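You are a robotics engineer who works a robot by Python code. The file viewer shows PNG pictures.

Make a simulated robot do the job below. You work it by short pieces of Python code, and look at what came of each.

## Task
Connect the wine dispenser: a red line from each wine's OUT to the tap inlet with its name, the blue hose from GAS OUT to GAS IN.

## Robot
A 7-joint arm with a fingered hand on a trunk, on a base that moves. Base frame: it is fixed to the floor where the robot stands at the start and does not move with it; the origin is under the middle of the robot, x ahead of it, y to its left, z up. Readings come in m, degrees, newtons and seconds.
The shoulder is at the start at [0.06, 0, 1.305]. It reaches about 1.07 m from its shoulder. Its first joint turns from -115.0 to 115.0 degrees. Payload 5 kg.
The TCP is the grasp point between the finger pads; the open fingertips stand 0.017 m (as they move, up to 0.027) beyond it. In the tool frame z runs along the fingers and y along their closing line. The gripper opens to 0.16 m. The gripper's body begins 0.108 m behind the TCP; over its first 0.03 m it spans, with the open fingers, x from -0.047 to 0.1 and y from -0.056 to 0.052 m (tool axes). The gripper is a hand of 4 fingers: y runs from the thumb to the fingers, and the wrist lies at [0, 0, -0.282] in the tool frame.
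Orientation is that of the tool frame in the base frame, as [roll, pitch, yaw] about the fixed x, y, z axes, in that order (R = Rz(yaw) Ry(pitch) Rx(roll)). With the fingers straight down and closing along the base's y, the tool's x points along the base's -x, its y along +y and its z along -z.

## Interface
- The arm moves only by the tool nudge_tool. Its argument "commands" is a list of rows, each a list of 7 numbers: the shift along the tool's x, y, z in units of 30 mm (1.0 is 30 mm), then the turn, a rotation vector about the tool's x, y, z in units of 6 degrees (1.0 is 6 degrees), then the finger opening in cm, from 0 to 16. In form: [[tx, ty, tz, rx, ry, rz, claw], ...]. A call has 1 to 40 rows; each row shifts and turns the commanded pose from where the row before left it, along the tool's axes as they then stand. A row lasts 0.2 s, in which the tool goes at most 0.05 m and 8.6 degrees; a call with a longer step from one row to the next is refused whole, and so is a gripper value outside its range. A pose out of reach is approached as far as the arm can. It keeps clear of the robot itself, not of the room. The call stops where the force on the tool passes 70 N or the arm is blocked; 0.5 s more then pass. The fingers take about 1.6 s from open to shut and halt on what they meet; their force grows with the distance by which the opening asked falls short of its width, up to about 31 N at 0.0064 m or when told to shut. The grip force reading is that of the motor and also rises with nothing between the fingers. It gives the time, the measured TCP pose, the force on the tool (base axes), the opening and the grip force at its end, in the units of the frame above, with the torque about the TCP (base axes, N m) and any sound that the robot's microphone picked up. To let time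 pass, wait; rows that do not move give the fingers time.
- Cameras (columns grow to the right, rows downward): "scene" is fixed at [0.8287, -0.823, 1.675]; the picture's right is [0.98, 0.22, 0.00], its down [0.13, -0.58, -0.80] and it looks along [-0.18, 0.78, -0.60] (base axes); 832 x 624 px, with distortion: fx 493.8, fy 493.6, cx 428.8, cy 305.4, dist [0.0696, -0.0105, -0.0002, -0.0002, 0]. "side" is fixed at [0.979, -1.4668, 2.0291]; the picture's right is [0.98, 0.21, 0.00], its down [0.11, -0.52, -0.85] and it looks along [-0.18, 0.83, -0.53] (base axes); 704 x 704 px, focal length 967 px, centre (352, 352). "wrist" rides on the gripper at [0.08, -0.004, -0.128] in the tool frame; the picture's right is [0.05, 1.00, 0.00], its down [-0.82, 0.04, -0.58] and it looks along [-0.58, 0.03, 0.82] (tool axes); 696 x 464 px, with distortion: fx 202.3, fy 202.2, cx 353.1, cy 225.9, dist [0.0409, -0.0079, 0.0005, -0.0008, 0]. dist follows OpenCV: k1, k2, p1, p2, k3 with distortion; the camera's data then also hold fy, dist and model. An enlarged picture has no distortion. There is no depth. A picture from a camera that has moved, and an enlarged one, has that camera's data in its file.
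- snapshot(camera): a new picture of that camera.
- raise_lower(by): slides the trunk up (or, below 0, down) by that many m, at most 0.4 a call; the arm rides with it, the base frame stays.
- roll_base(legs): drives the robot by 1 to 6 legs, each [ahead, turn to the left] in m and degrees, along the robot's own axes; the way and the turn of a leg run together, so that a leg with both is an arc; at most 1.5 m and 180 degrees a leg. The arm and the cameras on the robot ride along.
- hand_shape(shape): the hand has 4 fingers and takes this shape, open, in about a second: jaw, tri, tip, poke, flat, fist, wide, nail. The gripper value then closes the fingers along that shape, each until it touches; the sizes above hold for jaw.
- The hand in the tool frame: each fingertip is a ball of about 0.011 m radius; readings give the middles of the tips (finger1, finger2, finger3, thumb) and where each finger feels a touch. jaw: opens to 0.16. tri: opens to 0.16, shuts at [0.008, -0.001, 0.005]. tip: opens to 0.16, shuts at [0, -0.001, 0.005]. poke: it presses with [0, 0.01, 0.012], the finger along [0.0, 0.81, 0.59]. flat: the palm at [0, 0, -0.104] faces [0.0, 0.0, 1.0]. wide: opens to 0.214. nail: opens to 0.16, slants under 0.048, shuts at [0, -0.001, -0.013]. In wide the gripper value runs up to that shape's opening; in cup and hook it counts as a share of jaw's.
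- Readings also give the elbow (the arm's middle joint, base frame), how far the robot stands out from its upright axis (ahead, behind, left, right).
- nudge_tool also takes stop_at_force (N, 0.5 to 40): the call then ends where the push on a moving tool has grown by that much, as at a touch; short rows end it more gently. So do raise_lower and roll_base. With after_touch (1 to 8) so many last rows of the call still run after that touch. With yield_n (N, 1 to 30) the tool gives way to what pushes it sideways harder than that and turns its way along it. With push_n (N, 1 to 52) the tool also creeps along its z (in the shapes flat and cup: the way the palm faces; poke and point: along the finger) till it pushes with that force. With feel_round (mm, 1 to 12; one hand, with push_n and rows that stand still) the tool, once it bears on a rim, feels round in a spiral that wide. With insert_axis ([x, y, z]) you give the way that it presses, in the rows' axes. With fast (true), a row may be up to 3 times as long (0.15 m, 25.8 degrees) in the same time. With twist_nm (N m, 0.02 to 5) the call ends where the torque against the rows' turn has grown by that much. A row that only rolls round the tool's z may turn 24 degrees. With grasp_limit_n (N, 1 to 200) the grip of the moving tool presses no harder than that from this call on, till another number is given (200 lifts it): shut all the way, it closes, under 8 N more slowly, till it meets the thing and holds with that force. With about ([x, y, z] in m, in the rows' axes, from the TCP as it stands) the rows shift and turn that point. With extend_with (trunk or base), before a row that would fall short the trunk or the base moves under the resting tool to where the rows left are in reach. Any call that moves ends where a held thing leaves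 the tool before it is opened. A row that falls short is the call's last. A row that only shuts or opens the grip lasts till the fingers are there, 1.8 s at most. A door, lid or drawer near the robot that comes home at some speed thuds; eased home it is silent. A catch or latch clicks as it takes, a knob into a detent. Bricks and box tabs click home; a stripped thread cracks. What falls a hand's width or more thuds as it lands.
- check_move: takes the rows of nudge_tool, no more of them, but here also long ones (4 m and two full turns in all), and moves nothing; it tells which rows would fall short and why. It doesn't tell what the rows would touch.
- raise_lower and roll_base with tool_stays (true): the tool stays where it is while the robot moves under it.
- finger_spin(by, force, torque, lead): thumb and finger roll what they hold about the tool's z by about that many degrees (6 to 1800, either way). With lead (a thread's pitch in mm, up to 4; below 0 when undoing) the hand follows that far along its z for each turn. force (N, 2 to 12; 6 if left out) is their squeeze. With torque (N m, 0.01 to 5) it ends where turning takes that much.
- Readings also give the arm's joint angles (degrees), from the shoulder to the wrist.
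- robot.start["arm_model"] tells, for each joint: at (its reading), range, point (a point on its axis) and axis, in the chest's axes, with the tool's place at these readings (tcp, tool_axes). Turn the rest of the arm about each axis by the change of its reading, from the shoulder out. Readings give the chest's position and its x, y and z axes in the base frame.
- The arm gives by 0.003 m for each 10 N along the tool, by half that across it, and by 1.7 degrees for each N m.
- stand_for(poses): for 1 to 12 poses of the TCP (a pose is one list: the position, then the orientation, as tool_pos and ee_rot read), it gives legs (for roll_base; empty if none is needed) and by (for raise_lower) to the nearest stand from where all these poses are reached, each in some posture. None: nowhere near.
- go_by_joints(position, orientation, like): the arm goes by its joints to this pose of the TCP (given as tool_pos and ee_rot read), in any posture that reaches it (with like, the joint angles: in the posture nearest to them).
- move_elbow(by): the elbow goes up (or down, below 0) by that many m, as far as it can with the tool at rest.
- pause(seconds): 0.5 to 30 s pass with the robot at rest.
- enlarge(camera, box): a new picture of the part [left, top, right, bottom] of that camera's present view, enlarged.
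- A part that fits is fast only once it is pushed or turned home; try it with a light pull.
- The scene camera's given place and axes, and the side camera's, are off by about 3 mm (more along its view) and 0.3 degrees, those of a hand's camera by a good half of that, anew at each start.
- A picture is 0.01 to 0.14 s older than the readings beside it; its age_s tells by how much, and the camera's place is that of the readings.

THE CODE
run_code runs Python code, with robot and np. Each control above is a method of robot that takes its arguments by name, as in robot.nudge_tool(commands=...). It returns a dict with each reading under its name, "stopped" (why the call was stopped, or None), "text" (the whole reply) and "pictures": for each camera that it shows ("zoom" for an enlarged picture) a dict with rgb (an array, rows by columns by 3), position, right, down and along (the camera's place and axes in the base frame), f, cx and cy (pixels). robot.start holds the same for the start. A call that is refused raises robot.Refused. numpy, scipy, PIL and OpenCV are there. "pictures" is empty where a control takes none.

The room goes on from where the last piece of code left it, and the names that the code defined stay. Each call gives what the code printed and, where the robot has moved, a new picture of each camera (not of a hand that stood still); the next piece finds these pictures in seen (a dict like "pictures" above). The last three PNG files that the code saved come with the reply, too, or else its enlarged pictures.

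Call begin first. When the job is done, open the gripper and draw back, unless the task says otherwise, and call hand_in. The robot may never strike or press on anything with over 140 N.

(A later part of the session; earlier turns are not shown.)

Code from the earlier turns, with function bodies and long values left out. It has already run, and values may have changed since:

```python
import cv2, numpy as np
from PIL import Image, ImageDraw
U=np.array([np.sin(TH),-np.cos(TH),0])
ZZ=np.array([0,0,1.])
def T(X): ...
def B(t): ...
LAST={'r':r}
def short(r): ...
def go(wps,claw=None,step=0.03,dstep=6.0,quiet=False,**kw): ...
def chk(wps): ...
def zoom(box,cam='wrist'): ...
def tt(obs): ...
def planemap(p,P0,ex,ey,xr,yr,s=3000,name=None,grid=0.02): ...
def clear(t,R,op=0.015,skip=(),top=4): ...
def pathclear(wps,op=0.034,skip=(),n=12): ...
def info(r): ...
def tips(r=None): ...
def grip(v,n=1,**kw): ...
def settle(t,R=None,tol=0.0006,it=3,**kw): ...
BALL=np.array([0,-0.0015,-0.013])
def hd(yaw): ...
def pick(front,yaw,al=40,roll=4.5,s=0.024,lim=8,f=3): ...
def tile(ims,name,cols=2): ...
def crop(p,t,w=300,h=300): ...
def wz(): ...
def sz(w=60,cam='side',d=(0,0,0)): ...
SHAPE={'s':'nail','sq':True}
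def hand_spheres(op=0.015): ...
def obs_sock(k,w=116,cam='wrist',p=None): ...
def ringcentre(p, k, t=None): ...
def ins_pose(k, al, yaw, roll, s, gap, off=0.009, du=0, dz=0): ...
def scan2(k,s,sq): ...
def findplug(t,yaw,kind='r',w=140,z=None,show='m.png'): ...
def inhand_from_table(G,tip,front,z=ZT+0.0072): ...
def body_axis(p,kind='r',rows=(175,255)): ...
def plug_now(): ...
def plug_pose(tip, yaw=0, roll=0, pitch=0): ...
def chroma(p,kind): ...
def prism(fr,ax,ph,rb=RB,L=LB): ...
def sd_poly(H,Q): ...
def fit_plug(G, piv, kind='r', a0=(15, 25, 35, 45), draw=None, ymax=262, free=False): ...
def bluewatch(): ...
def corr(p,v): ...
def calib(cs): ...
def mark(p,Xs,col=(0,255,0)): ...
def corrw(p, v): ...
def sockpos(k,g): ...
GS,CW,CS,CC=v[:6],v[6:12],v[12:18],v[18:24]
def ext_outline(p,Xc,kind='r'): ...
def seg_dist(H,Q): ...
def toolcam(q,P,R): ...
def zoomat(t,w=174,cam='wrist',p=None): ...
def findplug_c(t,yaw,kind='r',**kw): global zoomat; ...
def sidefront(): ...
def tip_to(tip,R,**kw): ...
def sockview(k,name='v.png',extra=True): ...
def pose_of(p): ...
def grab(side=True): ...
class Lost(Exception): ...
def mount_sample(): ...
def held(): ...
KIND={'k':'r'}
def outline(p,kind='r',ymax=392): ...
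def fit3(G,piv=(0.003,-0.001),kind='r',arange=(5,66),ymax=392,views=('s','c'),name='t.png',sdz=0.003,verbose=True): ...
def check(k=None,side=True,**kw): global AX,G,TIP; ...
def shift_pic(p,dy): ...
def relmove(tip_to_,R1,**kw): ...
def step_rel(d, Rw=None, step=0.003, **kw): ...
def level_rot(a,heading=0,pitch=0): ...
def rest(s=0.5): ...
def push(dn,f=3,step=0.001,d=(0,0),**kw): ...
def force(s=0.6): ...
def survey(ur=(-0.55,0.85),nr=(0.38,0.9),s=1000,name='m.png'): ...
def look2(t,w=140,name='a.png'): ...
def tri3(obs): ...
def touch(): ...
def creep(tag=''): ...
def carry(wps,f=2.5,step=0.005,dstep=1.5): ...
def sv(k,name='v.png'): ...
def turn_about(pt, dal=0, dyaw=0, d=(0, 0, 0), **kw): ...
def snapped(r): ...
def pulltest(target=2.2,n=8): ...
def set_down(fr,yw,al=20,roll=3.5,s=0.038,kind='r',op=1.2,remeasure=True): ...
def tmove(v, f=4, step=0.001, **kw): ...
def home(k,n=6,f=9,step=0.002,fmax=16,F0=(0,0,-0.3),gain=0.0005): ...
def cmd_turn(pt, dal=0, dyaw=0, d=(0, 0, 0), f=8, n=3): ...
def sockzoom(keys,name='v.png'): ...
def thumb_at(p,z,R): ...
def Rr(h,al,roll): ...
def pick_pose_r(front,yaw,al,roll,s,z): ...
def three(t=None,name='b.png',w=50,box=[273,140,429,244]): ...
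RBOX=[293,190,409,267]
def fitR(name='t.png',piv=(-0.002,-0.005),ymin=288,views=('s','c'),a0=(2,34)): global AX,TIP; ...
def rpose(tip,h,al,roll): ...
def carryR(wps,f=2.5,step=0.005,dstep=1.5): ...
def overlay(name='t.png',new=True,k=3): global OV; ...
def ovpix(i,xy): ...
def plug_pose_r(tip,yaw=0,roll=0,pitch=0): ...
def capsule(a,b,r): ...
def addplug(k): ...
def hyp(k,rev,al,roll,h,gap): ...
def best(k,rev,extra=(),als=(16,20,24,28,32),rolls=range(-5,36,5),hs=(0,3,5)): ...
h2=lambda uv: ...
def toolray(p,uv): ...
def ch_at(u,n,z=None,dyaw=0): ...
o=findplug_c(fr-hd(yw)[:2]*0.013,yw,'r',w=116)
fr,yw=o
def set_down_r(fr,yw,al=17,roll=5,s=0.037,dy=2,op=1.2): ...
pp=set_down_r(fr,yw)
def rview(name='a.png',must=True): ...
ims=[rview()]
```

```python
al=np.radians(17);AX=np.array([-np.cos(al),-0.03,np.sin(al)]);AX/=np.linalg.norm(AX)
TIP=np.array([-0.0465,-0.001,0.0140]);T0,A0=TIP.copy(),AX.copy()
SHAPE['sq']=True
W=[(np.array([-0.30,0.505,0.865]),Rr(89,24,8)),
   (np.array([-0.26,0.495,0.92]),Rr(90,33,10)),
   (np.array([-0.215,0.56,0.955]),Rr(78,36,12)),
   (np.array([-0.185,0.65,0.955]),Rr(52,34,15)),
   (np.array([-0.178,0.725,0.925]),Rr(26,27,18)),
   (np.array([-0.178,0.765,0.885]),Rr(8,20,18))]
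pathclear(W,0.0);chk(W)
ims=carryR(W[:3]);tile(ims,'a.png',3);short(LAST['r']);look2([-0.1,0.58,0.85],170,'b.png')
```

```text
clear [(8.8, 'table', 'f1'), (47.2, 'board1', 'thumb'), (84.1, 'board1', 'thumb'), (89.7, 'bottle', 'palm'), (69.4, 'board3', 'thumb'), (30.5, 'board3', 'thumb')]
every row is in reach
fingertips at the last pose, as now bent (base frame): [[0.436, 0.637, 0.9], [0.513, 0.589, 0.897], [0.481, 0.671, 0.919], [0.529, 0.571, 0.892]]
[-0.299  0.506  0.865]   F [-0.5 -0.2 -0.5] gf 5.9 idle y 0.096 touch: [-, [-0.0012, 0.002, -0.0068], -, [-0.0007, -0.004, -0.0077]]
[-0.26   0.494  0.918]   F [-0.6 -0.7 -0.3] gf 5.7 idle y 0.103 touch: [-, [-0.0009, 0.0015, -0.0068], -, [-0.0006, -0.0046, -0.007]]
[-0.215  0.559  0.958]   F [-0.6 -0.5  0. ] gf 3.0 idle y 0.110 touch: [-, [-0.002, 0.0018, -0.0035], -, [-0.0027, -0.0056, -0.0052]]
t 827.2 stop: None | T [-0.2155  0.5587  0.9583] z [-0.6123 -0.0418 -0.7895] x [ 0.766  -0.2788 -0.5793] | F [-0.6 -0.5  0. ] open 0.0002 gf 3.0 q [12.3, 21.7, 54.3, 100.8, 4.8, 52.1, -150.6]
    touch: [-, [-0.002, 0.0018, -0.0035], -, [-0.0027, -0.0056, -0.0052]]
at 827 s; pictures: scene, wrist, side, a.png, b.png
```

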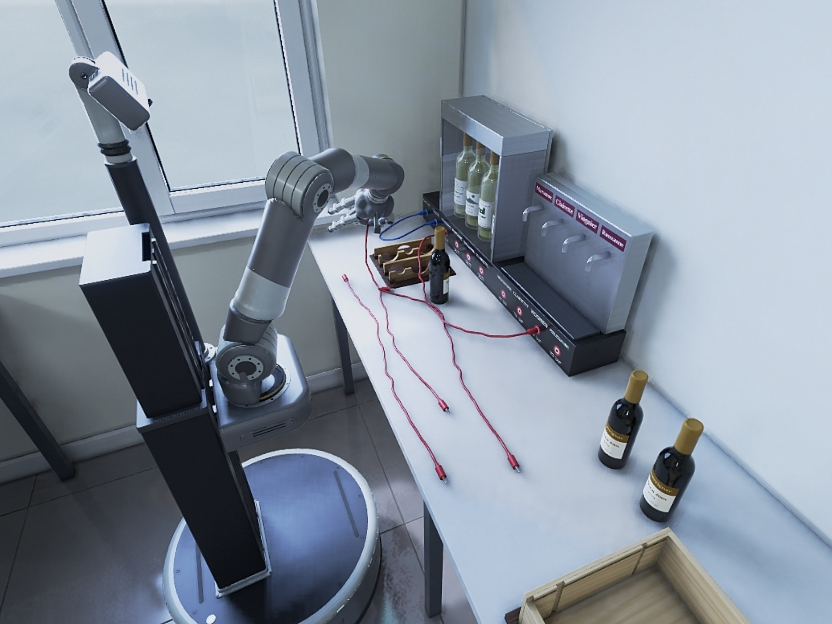

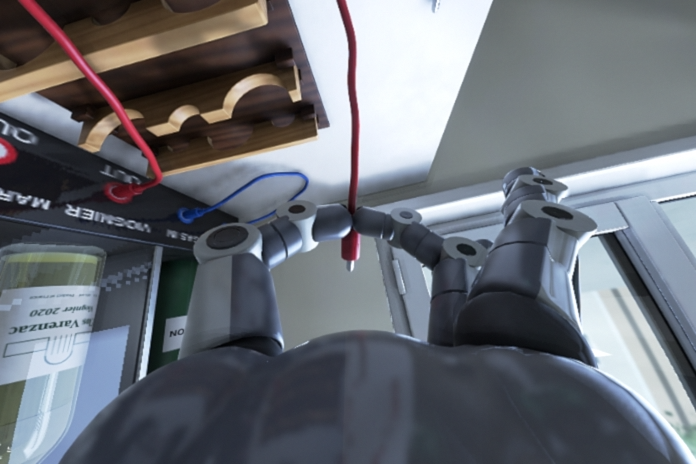

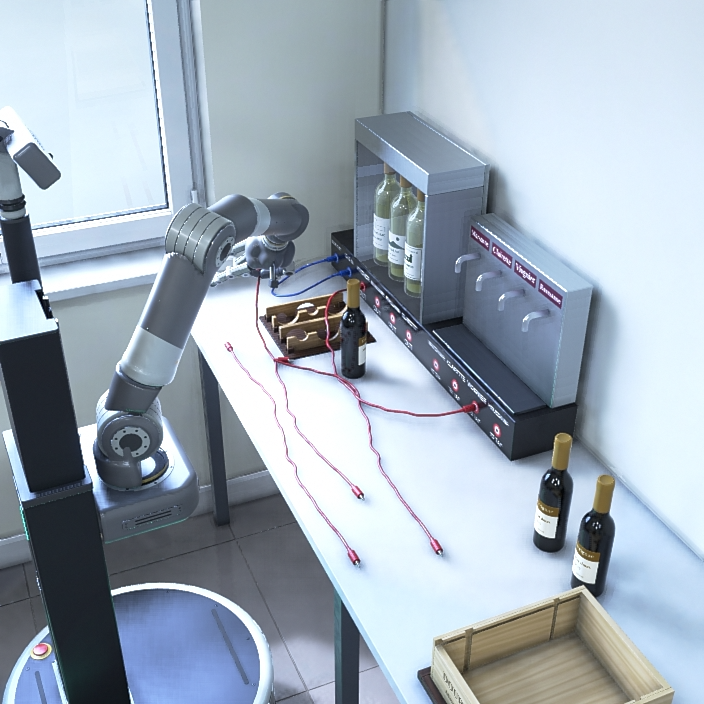

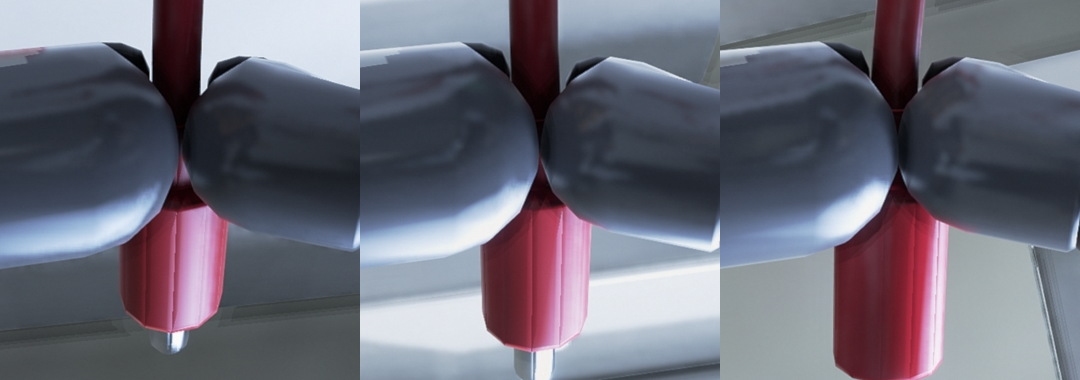

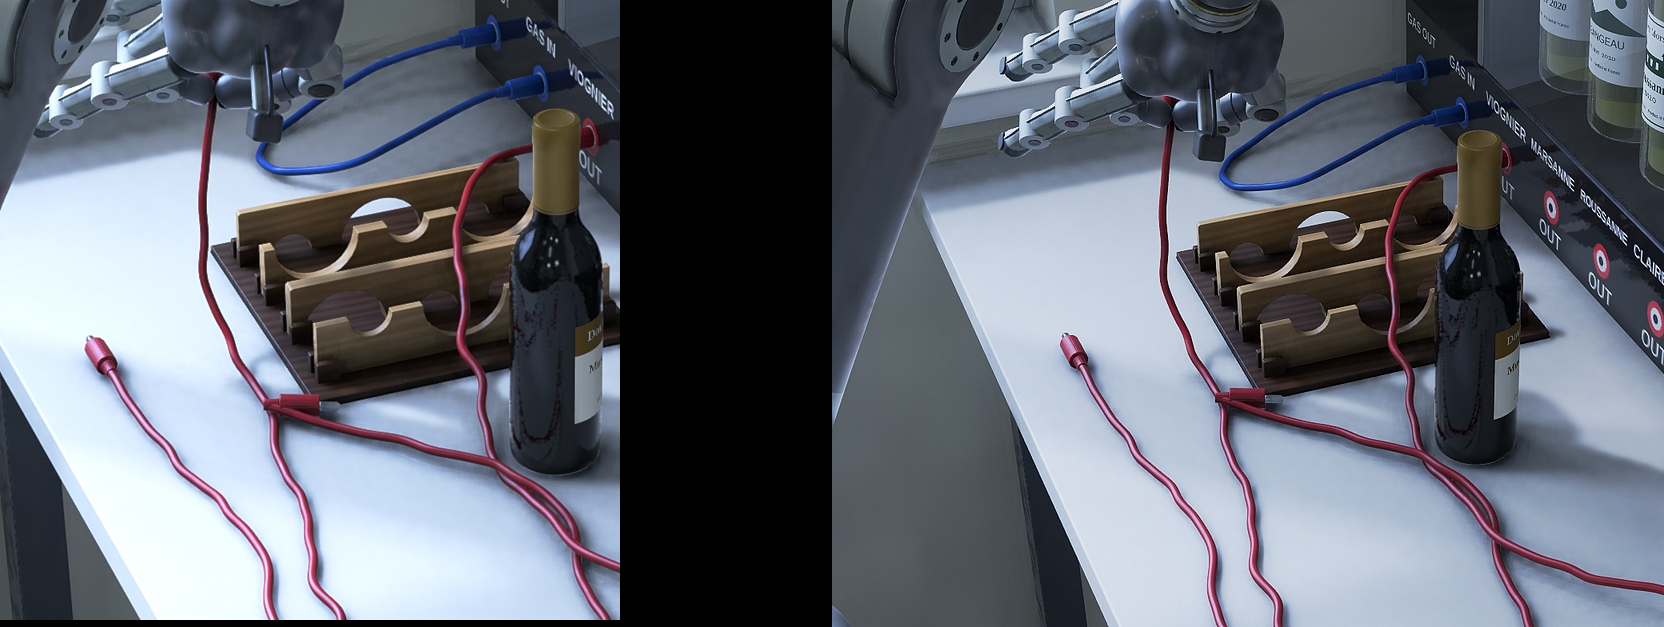

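```python
grip(0,3,grasp_limit_n=8);force()
def rview(name='a.png',must=True):
    p=zoom([293,195,409,272]);r=LAST['r'];print('   F',T(r['ft_force']).round(1),'gf',r['gripper_force'],'idle y %.3f'%r['fingertips'][0][1],touch())
    c=chroma(p,KIND['k'])
    if must and (c[230:340,230:440]>0.15).mean()<0.15: Image.fromarray(p['rgb']).save('lost.png');raise Lost('plug not seen')
    return Image.fromarray(p['rgb']).crop((195,10,515,460))
W=[(np.array([-0.25,0.53,0.965]),Rr(85,45,10)),
   (np.array([-0.285,0.53,0.985]),Rr(88,50,10))]
pathclear(W,0.0);chk(W)
ims=[rview()]+carryR(W);tile(ims,'a.png',3);short(LAST['r']);look2([-0.05,0.58,0.87],200,'b.png')
```

```text
t 828.1 stop: None | T [-0.2157  0.5588  0.9581] z [-0.6123 -0.0418 -0.7895] x [ 0.766  -0.2788 -0.5793] | F [ 0.8  0.3 -0.8] open 0.0002 gf 3.7 q [12.2, 21.7, 54.3, 100.8, 4.7, 52.1, -150.6]
    mean force: [-0.31, 0.37, -0.39] | touch: [-, [-0.0025, 0.0025, -0.0043], -, [-0.0029, -0.005, -0.0054]]
   at [-0.2157  0.5588  0.9581] mean F [-0.3 -0.  -0.1] torque [-0.01  0.03 -0.01] gf 3.8 ['touch: [-, [-0.0025, 0.002, -0.004], -, [-0.0031, -0.0046, -0.0047]]']
clear [(105.4, 'board2', 'thumb'), (113.9, 'board1', 'thumb')]
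every row is in reach
fingertips at the last pose, as now bent (base frame): [[0.187, 0.462, 0.981], [0.266, 0.528, 0.992], [0.173, 0.498, 1.026], [0.286, 0.539, 0.99]]
   F [-1.2 -0.1  0.6] gf 3.8 idle y 0.109 touch: [-, [-0.0025, 0.002, -0.004], -, [-0.0031, -0.0046, -0.0047]]
[-0.25   0.531  0.964]   F [ 0.2 -0.8  0.1] gf 3.5 idle y 0.109 touch: [-, [-0.0028, 0.0019, -0.004], -, [-0.002, -0.0047, -0.0041]]
[-0.285  0.53   0.985]   F [ 0.5 -0.3 -0.2] gf 3.8 idle y 0.109 touch: [-, [-0.003, 0.0018, -0.0042], -, [-0.0022, -0.0053, -0.0046]]
t 833.5 stop: None | T [-0.2853  0.53    0.9852] z [-0.7648 -0.0839 -0.6388] x [ 0.6433 -0.1533 -0.7501] | F [ 0.5 -0.3 -0.2] open 0.0002 gf 3.8 q [16.6, 29.4, 67.4, 102.0, 10.9, 40.2, -156.3]
    touch: [-, [-0.003, 0.0018, -0.0042], -, [-0.0022, -0.0053, -0.0046]]
at 834 s; pictures: scene, wrist, side, a.png, b.png
```

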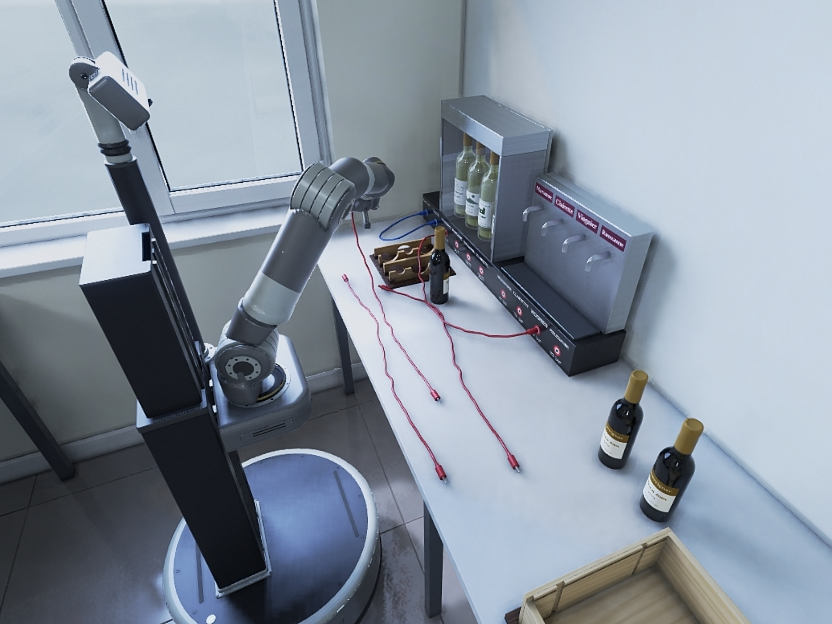

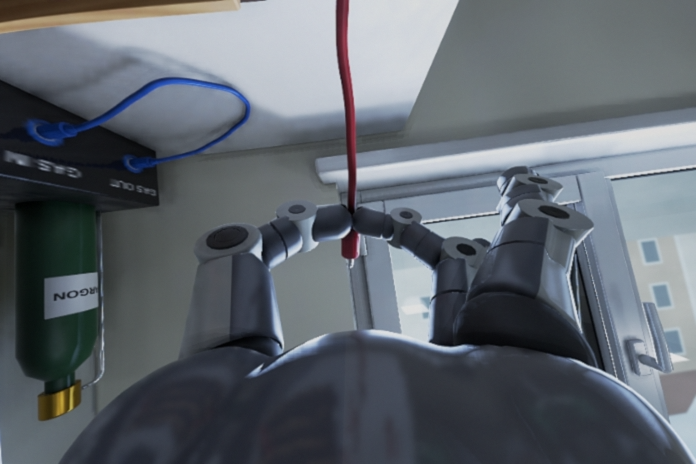

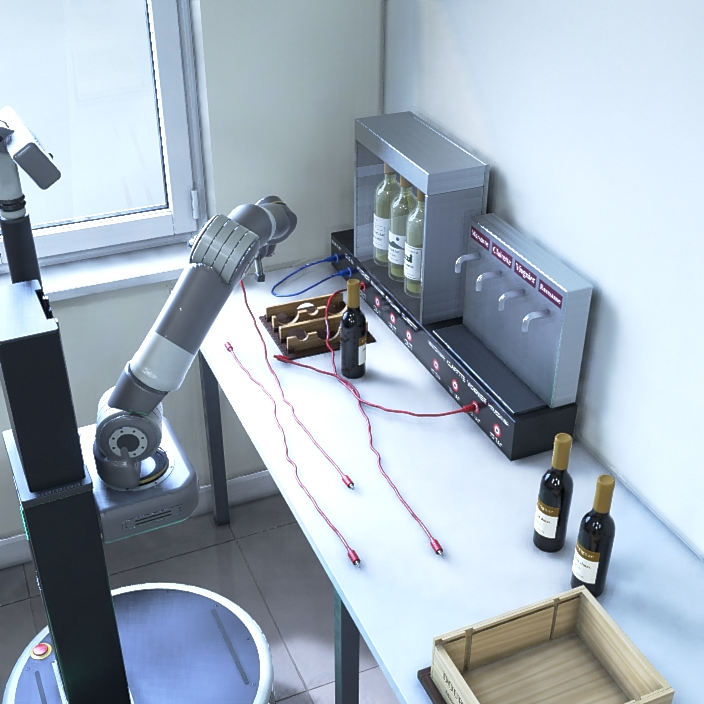

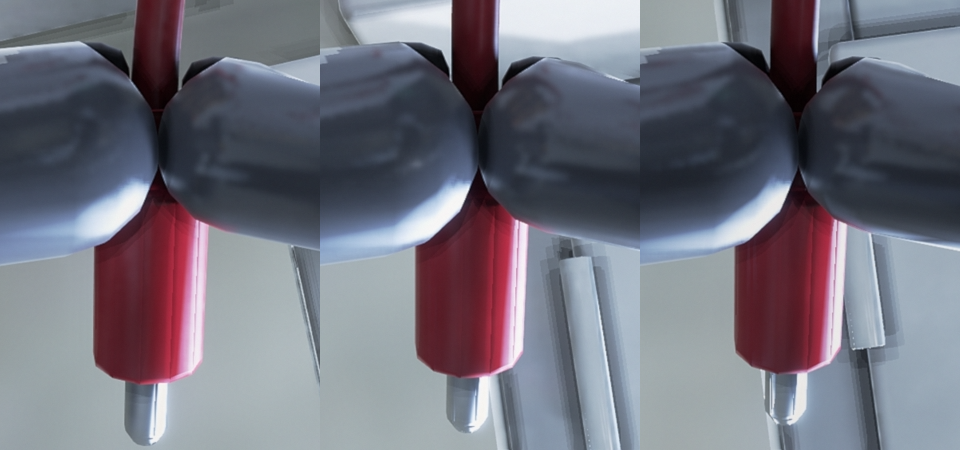

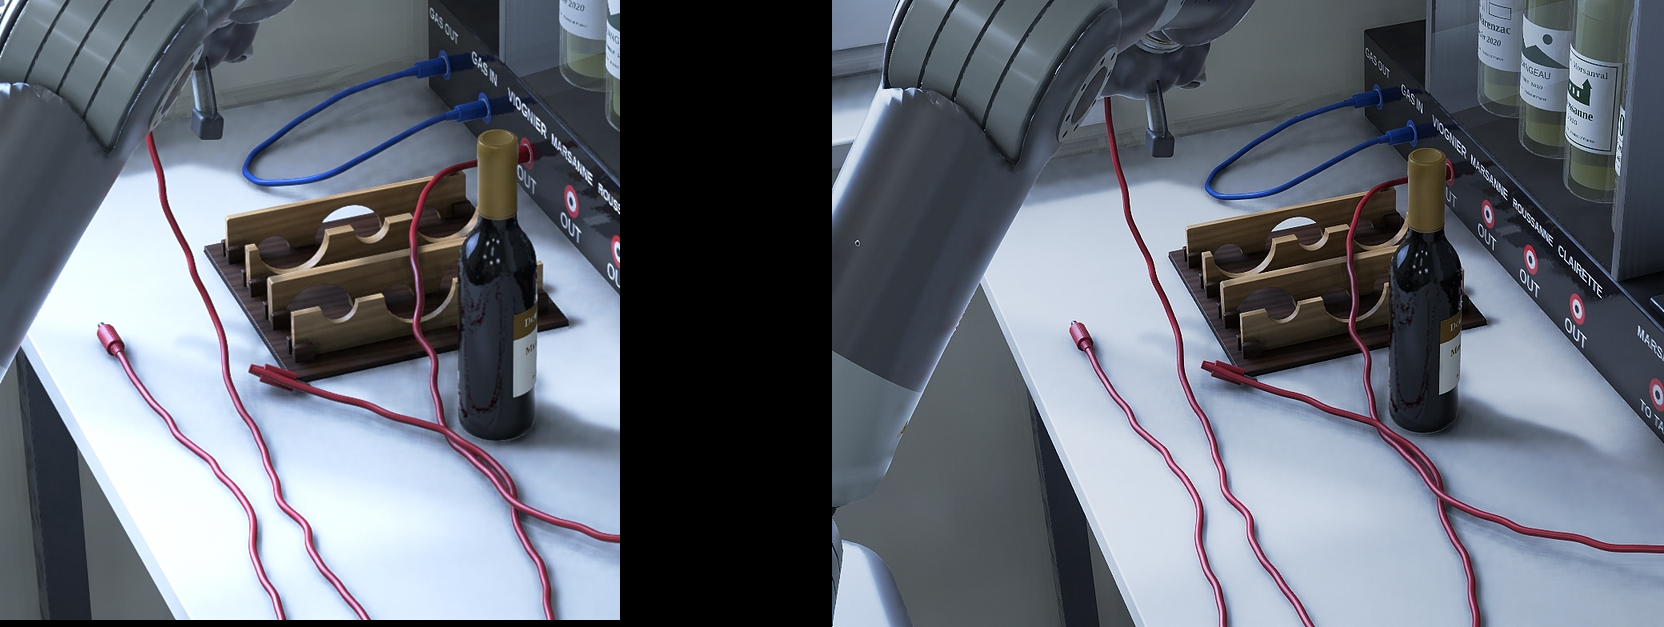

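```python
p=corr(zoomat([-0.05,0.55,0.87],260,'side'),CS)
I=planemap(p,B([0,0.528,0]),U,ZZ,(-0.35,0.45),(0.78,1.05),1500,None,0.05);I.save('a.png')
survey()
```

```text
at 834 s; pictures: a.png, m.png
```

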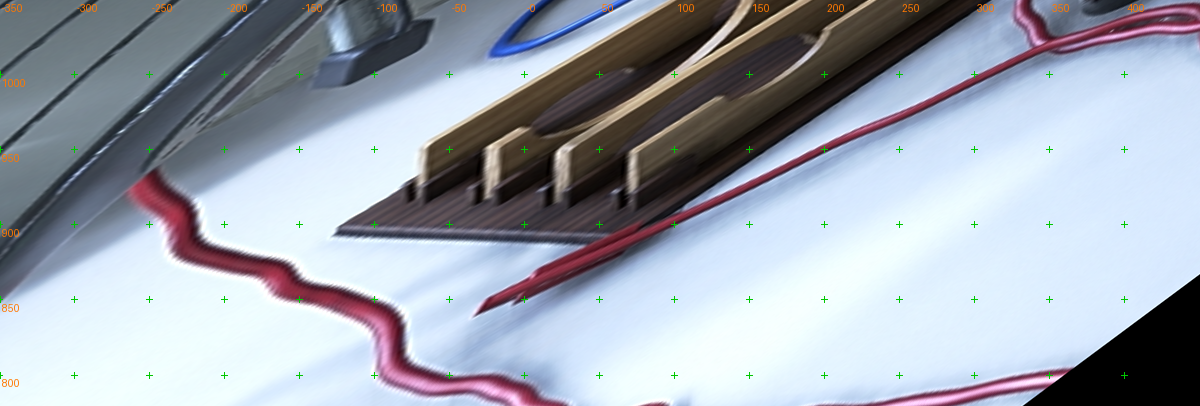

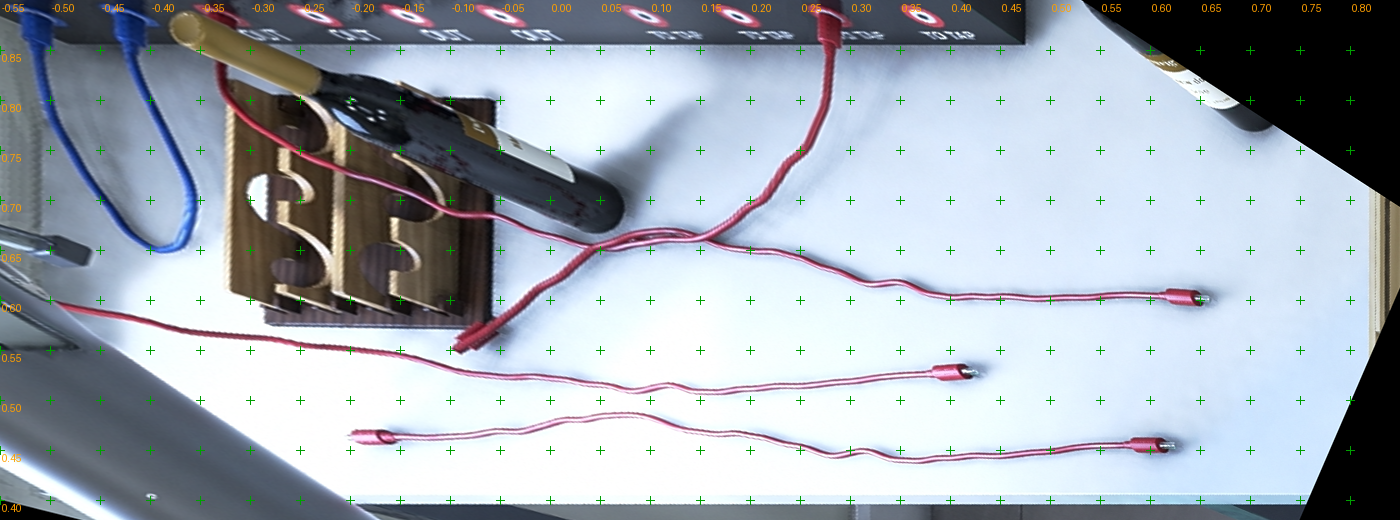

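```python
W=[(np.array([-0.262,0.535,1.04]),Rr(86,57,10)),
   (np.array([-0.243,0.545,1.085]),Rr(82,62,10)),
   (np.array([-0.24,0.64,1.085]),Rr(72,63,10)),
   (np.array([-0.23,0.73,1.06]),Rr(58,62,10)),
   (np.array([-0.225,0.76,0.99]),Rr(50,56,10))]
pathclear(W,0.0);chk(W)
ims=carryR(W[:3]);tile(ims,'a.png',3);short(LAST['r']);info(LAST['r']);look2([-0.05,0.6,0.87],200,'b.png')
```

```text
clear [(132.9, 'board1', 'thumb'), (167.0, 'bottle', 'wrist'), (137.4, 'bottle', 'cam'), (82.3, 'cab', 'thumb'), (60.7, 'cab', 'thumb')]
every row is in reach
fingertips at the last pose, as now bent (base frame): [[0.377, 0.614, 0.984], [0.48, 0.615, 0.996], [0.388, 0.647, 1.033], [0.502, 0.611, 0.994]]
[-0.262  0.534  1.039]   F [ 0.4  0.3 -0.8] gf 3.6 idle y 0.109 touch: [-, [-0.0031, 0.0014, -0.0039], -, [-0.0024, -0.0052, -0.0045]]
[-0.243  0.546  1.086]   F [ 0.1 -1.3  0.8] gf 3.5 idle y 0.109 touch: [-, [-0.0032, 0.0018, -0.0041], -, [-0.0021, -0.0052, -0.0041]]
[-0.241  0.639  1.083]   F [ 0.6 -0.2 -1.3] gf 3.9 idle y 0.109 touch: [-, [-0.0029, 0.0013, -0.004], -, [-0.0023, -0.005, -0.0039]]
t 843.2 stop: None | T [-0.2408  0.6393  1.0832] z [-0.8741  0.2008 -0.4423] x [ 0.3806 -0.2827 -0.8805] | F [ 0.6 -0.2 -1.3] open 0.0002 gf 3.9 q [34.2, 32.2, 81.2, 100.9, 14.8, 26.7, -147.5]
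    touch: [-, [-0.0029, 0.0013, -0.004], -, [-0.0023, -0.005, -0.0039]]
   elbow [0.3201 0.3513 1.2694] chest [0.2402 0.09   0.9459] head [0.2155, -0.1459, 37.4]
at 843 s; pictures: scene, wrist, side, a.png, b.png
```

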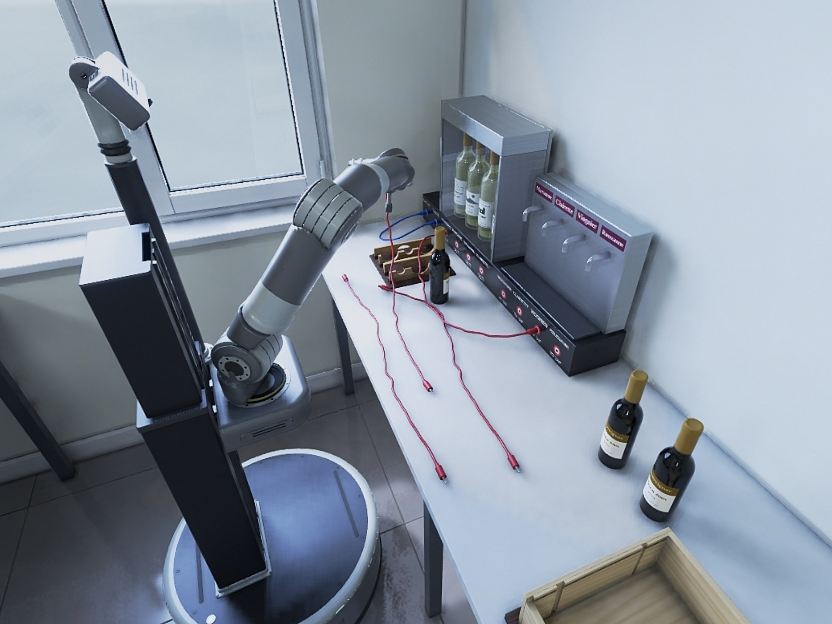

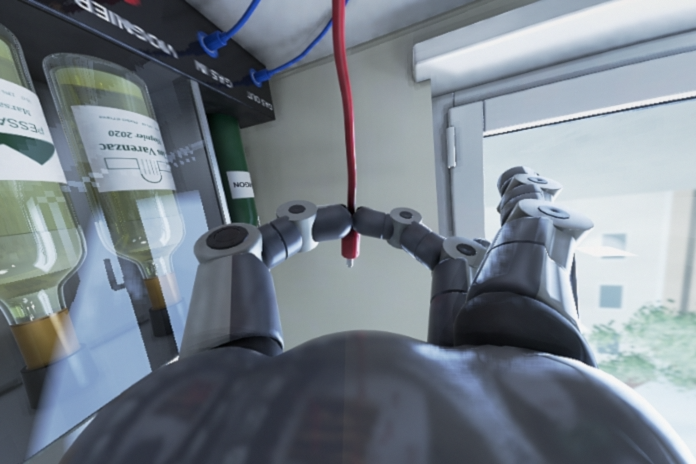

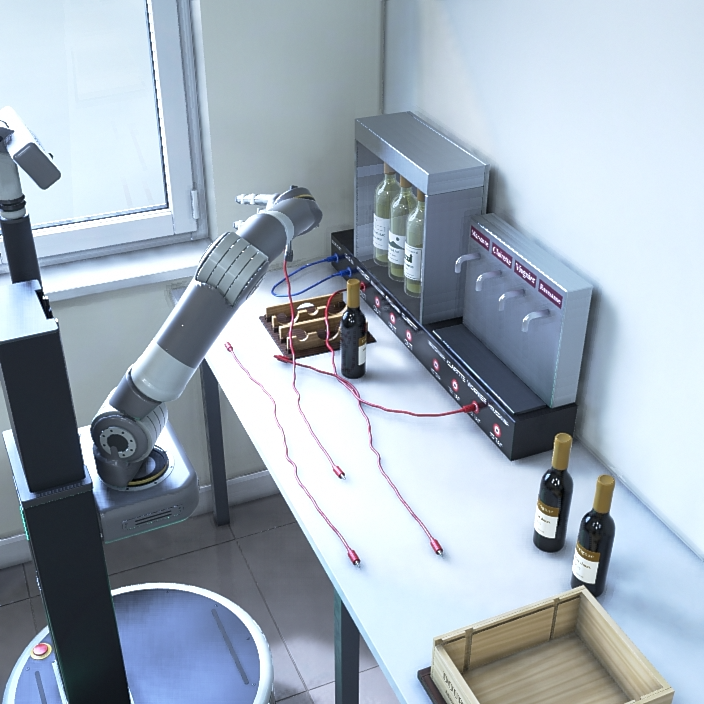

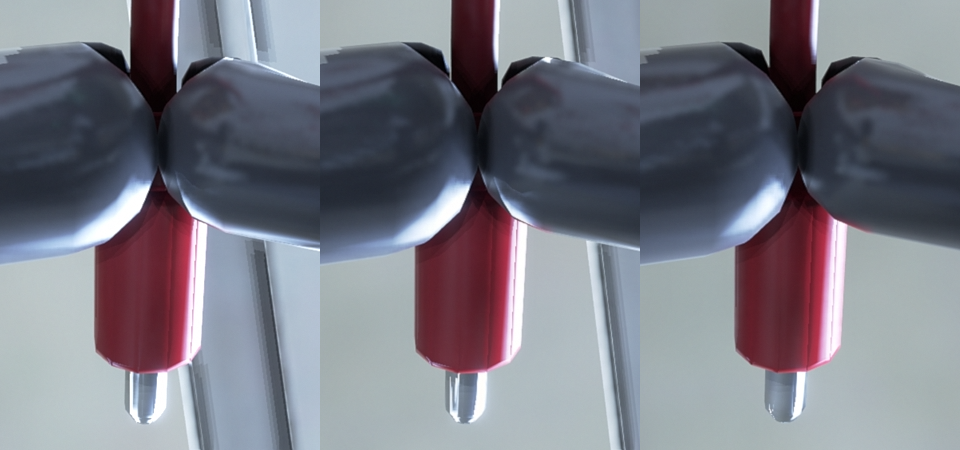

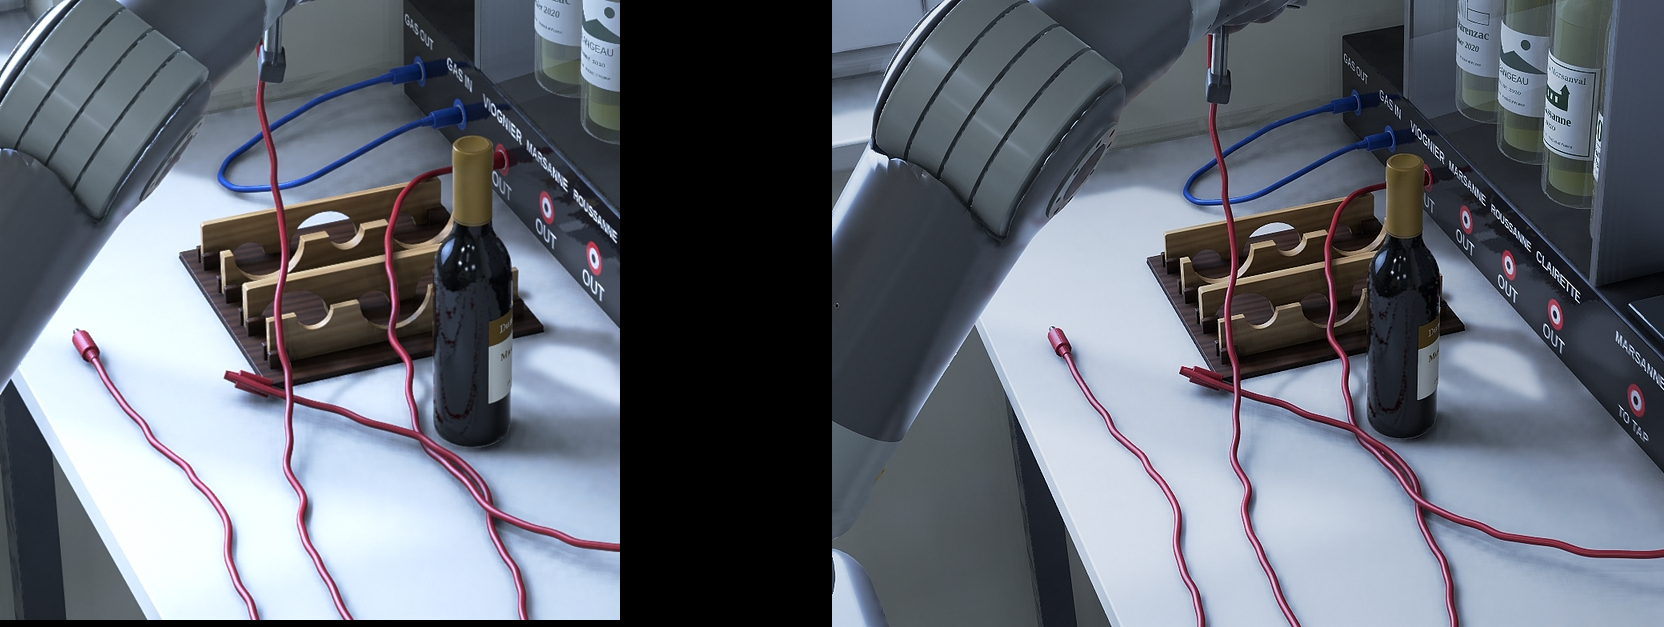

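```python
W=[(np.array([-0.225,0.73,1.06]),Rr(58,63,10)),
   (np.array([-0.225,0.765,0.995]),Rr(52,60,10)),
   (np.array([-0.225,0.775,0.94]),Rr(46,52,12))]
pathclear(W,0.0);chk(W)
ims=carryR(W);tile(ims,'a.png',3);short(LAST['r']);info(LAST['r']);look2([-0.08,0.68,0.87],200,'b.png')
```

```text
clear [(82.7, 'cab', 'thumb'), (54.7, 'cab', 'thumb'), (48.7, 'cab', 'thumb')]
every row is in reach
fingertips at the last pose, as now bent (base frame): [[0.389, 0.628, 0.942], [0.493, 0.624, 0.95], [0.405, 0.664, 0.988], [0.515, 0.619, 0.947]]
[-0.224  0.732  1.062]   F [ 0.7 -0.  -0.3] gf 3.6 idle y 0.109 touch: [-, [-0.0035, 0.0021, -0.0039], -, [-0.0016, -0.0056, -0.0039]]
[-0.226  0.764  0.995]   F [-0.  -0.2 -0.5] gf 3.8 idle y 0.109 touch: [-, [-0.0029, 0.0029, -0.0041], -, [-0.0033, -0.0053, -0.0039]]
[-0.224  0.774  0.937]   F [ 0.  -0.6  0.3] gf 3.2 idle y 0.109 touch: [-, [-0.0027, 0.0014, -0.0041], -, [-0.0019, -0.0053, -0.0037]]
t 853.9 stop: None | T [-0.2241  0.7736  0.9372] z [-0.6566  0.4503 -0.605 ] x [ 0.3294 -0.5504 -0.7672] | F [ 0.  -0.6  0.3] open 0.0002 gf 3.2 q [1.5, 32.1, 39.1, 93.5, 12.0, 14.7, -121.4]
    touch: [-, [-0.0027, 0.0014, -0.0041], -, [-0.0019, -0.0053, -0.0037]]
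   elbow [0.2119 0.3838 1.2586] chest [0.24   0.0901 0.9459] head [0.2155, -0.1459, 37.4]
at 854 s; pictures: scene, wrist, side, a.png, b.png
```

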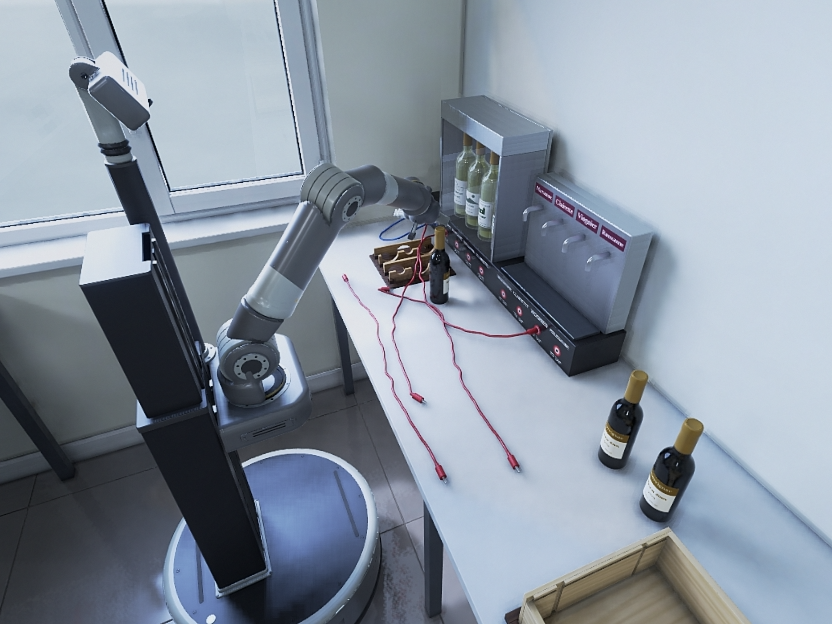

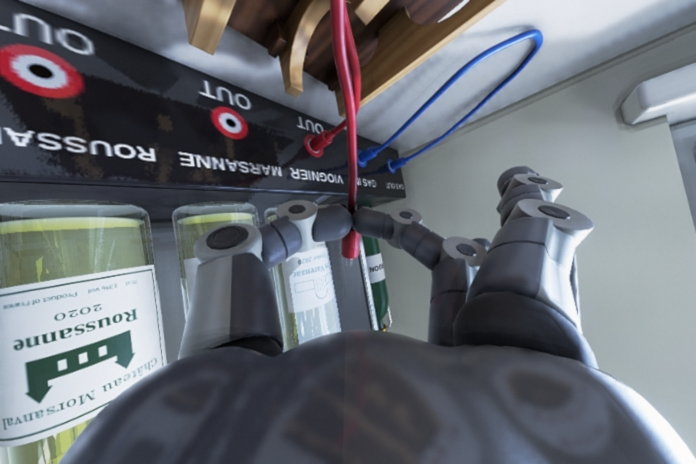

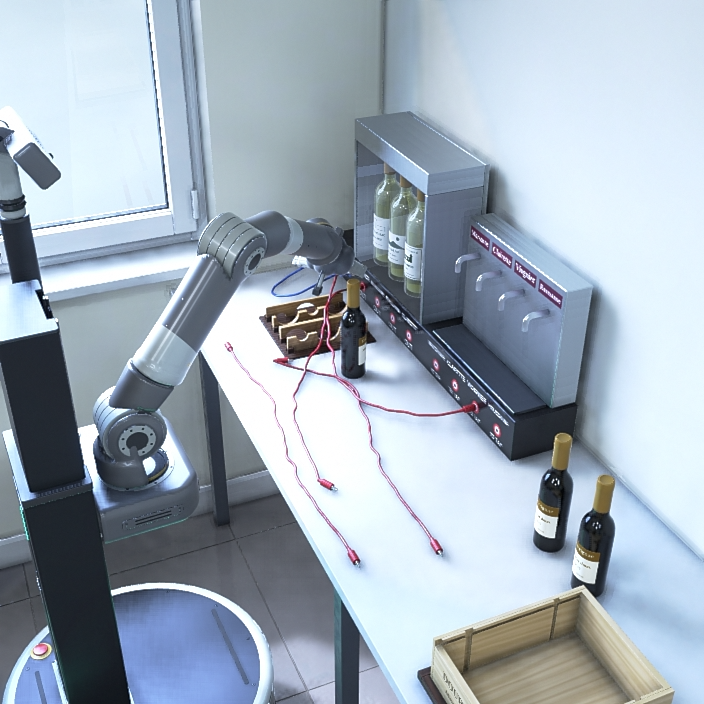

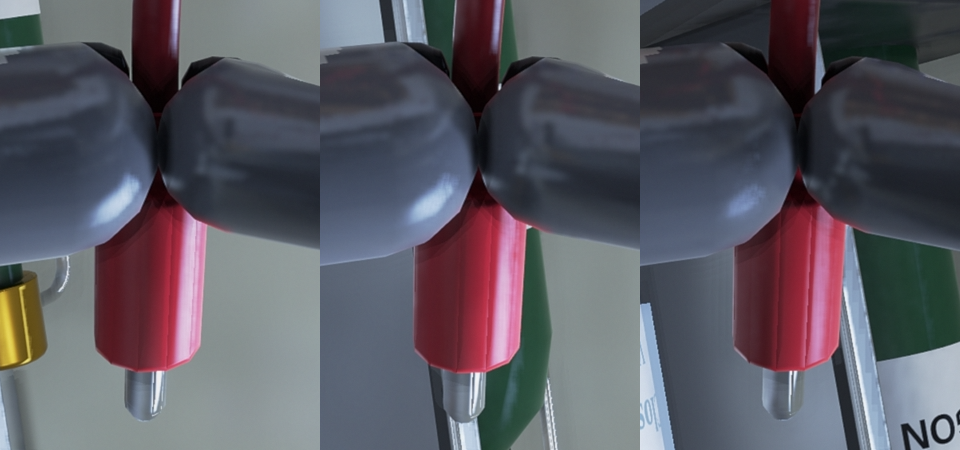

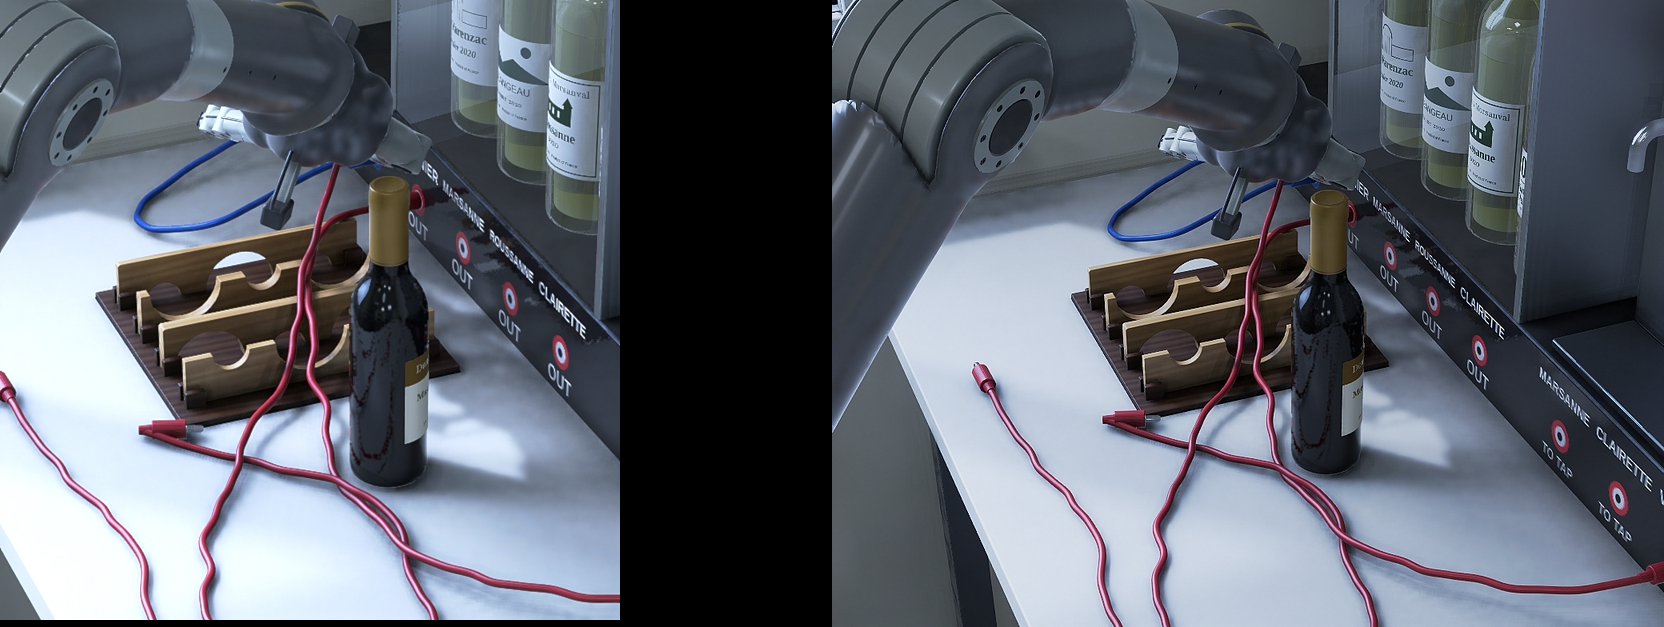

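```python
W=[(np.array([-0.205,0.778,0.905]),Rr(32,44,12)),
   (np.array([-0.188,0.785,0.878]),Rr(16,38,12)),
   (np.array([-0.18,0.79,0.862]),Rr(6,35,12))]
pathclear(W,0.0);chk(W)
ims=carryR(W,f=2);tile(ims,'a.png',3);short(LAST['r']);info(LAST['r']);look2([-0.16,0.77,0.86],110,'b.png')
```

```text
clear [(49.8, 'cab', 'thumb'), (24.7, 'board3', 'thumb'), (9.4, 'board3', 'thumb')]
every row is in reach
fingertips at the last pose, as now bent (base frame): [[0.448, 0.669, 0.871], [0.53, 0.606, 0.875], [0.49, 0.697, 0.905], [0.544, 0.587, 0.872]]
[-0.206  0.778  0.907]   F [-0.2  0.1  0.7] gf 3.9 idle y 0.109 touch: [-, [-0.003, 0.0016, -0.0039], -, [-0.0028, -0.0048, -0.0034]]
[-0.187  0.786  0.879]   F [-0.7 -1.1  0. ] gf 3.3 idle y 0.109 touch: [-, [-0.0032, 0.0024, -0.0034], -, [-0.0041, -0.0042, -0.0039]]
[-0.178  0.791  0.862]   F [-1.   0.3  0.4] gf 3.5 idle y 0.109 touch: [-, [-0.0029, 0.0016, -0.0039], -, [-0.0052, -0.0051, -0.0042]]
t 861.0 stop: None | T [-0.1781  0.7905  0.862 ] z [-0.2309  0.551  -0.8019] x [-0.0347 -0.8283 -0.5592] | F [-1.   0.3  0.4] open 0.0002 gf 3.5 q [-48.7, 33.9, -20.6, 87.9, -0.1, 27.9, -67.6]
    touch: [-, [-0.0029, 0.0016, -0.0039], -, [-0.0052, -0.0051, -0.0042]]
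   elbow [0.0548 0.3163 1.2492] chest [0.2401 0.0902 0.9462] head [0.2155, -0.1459, 37.4]
at 861 s; pictures: scene, wrist, side, a.png, b.png
```

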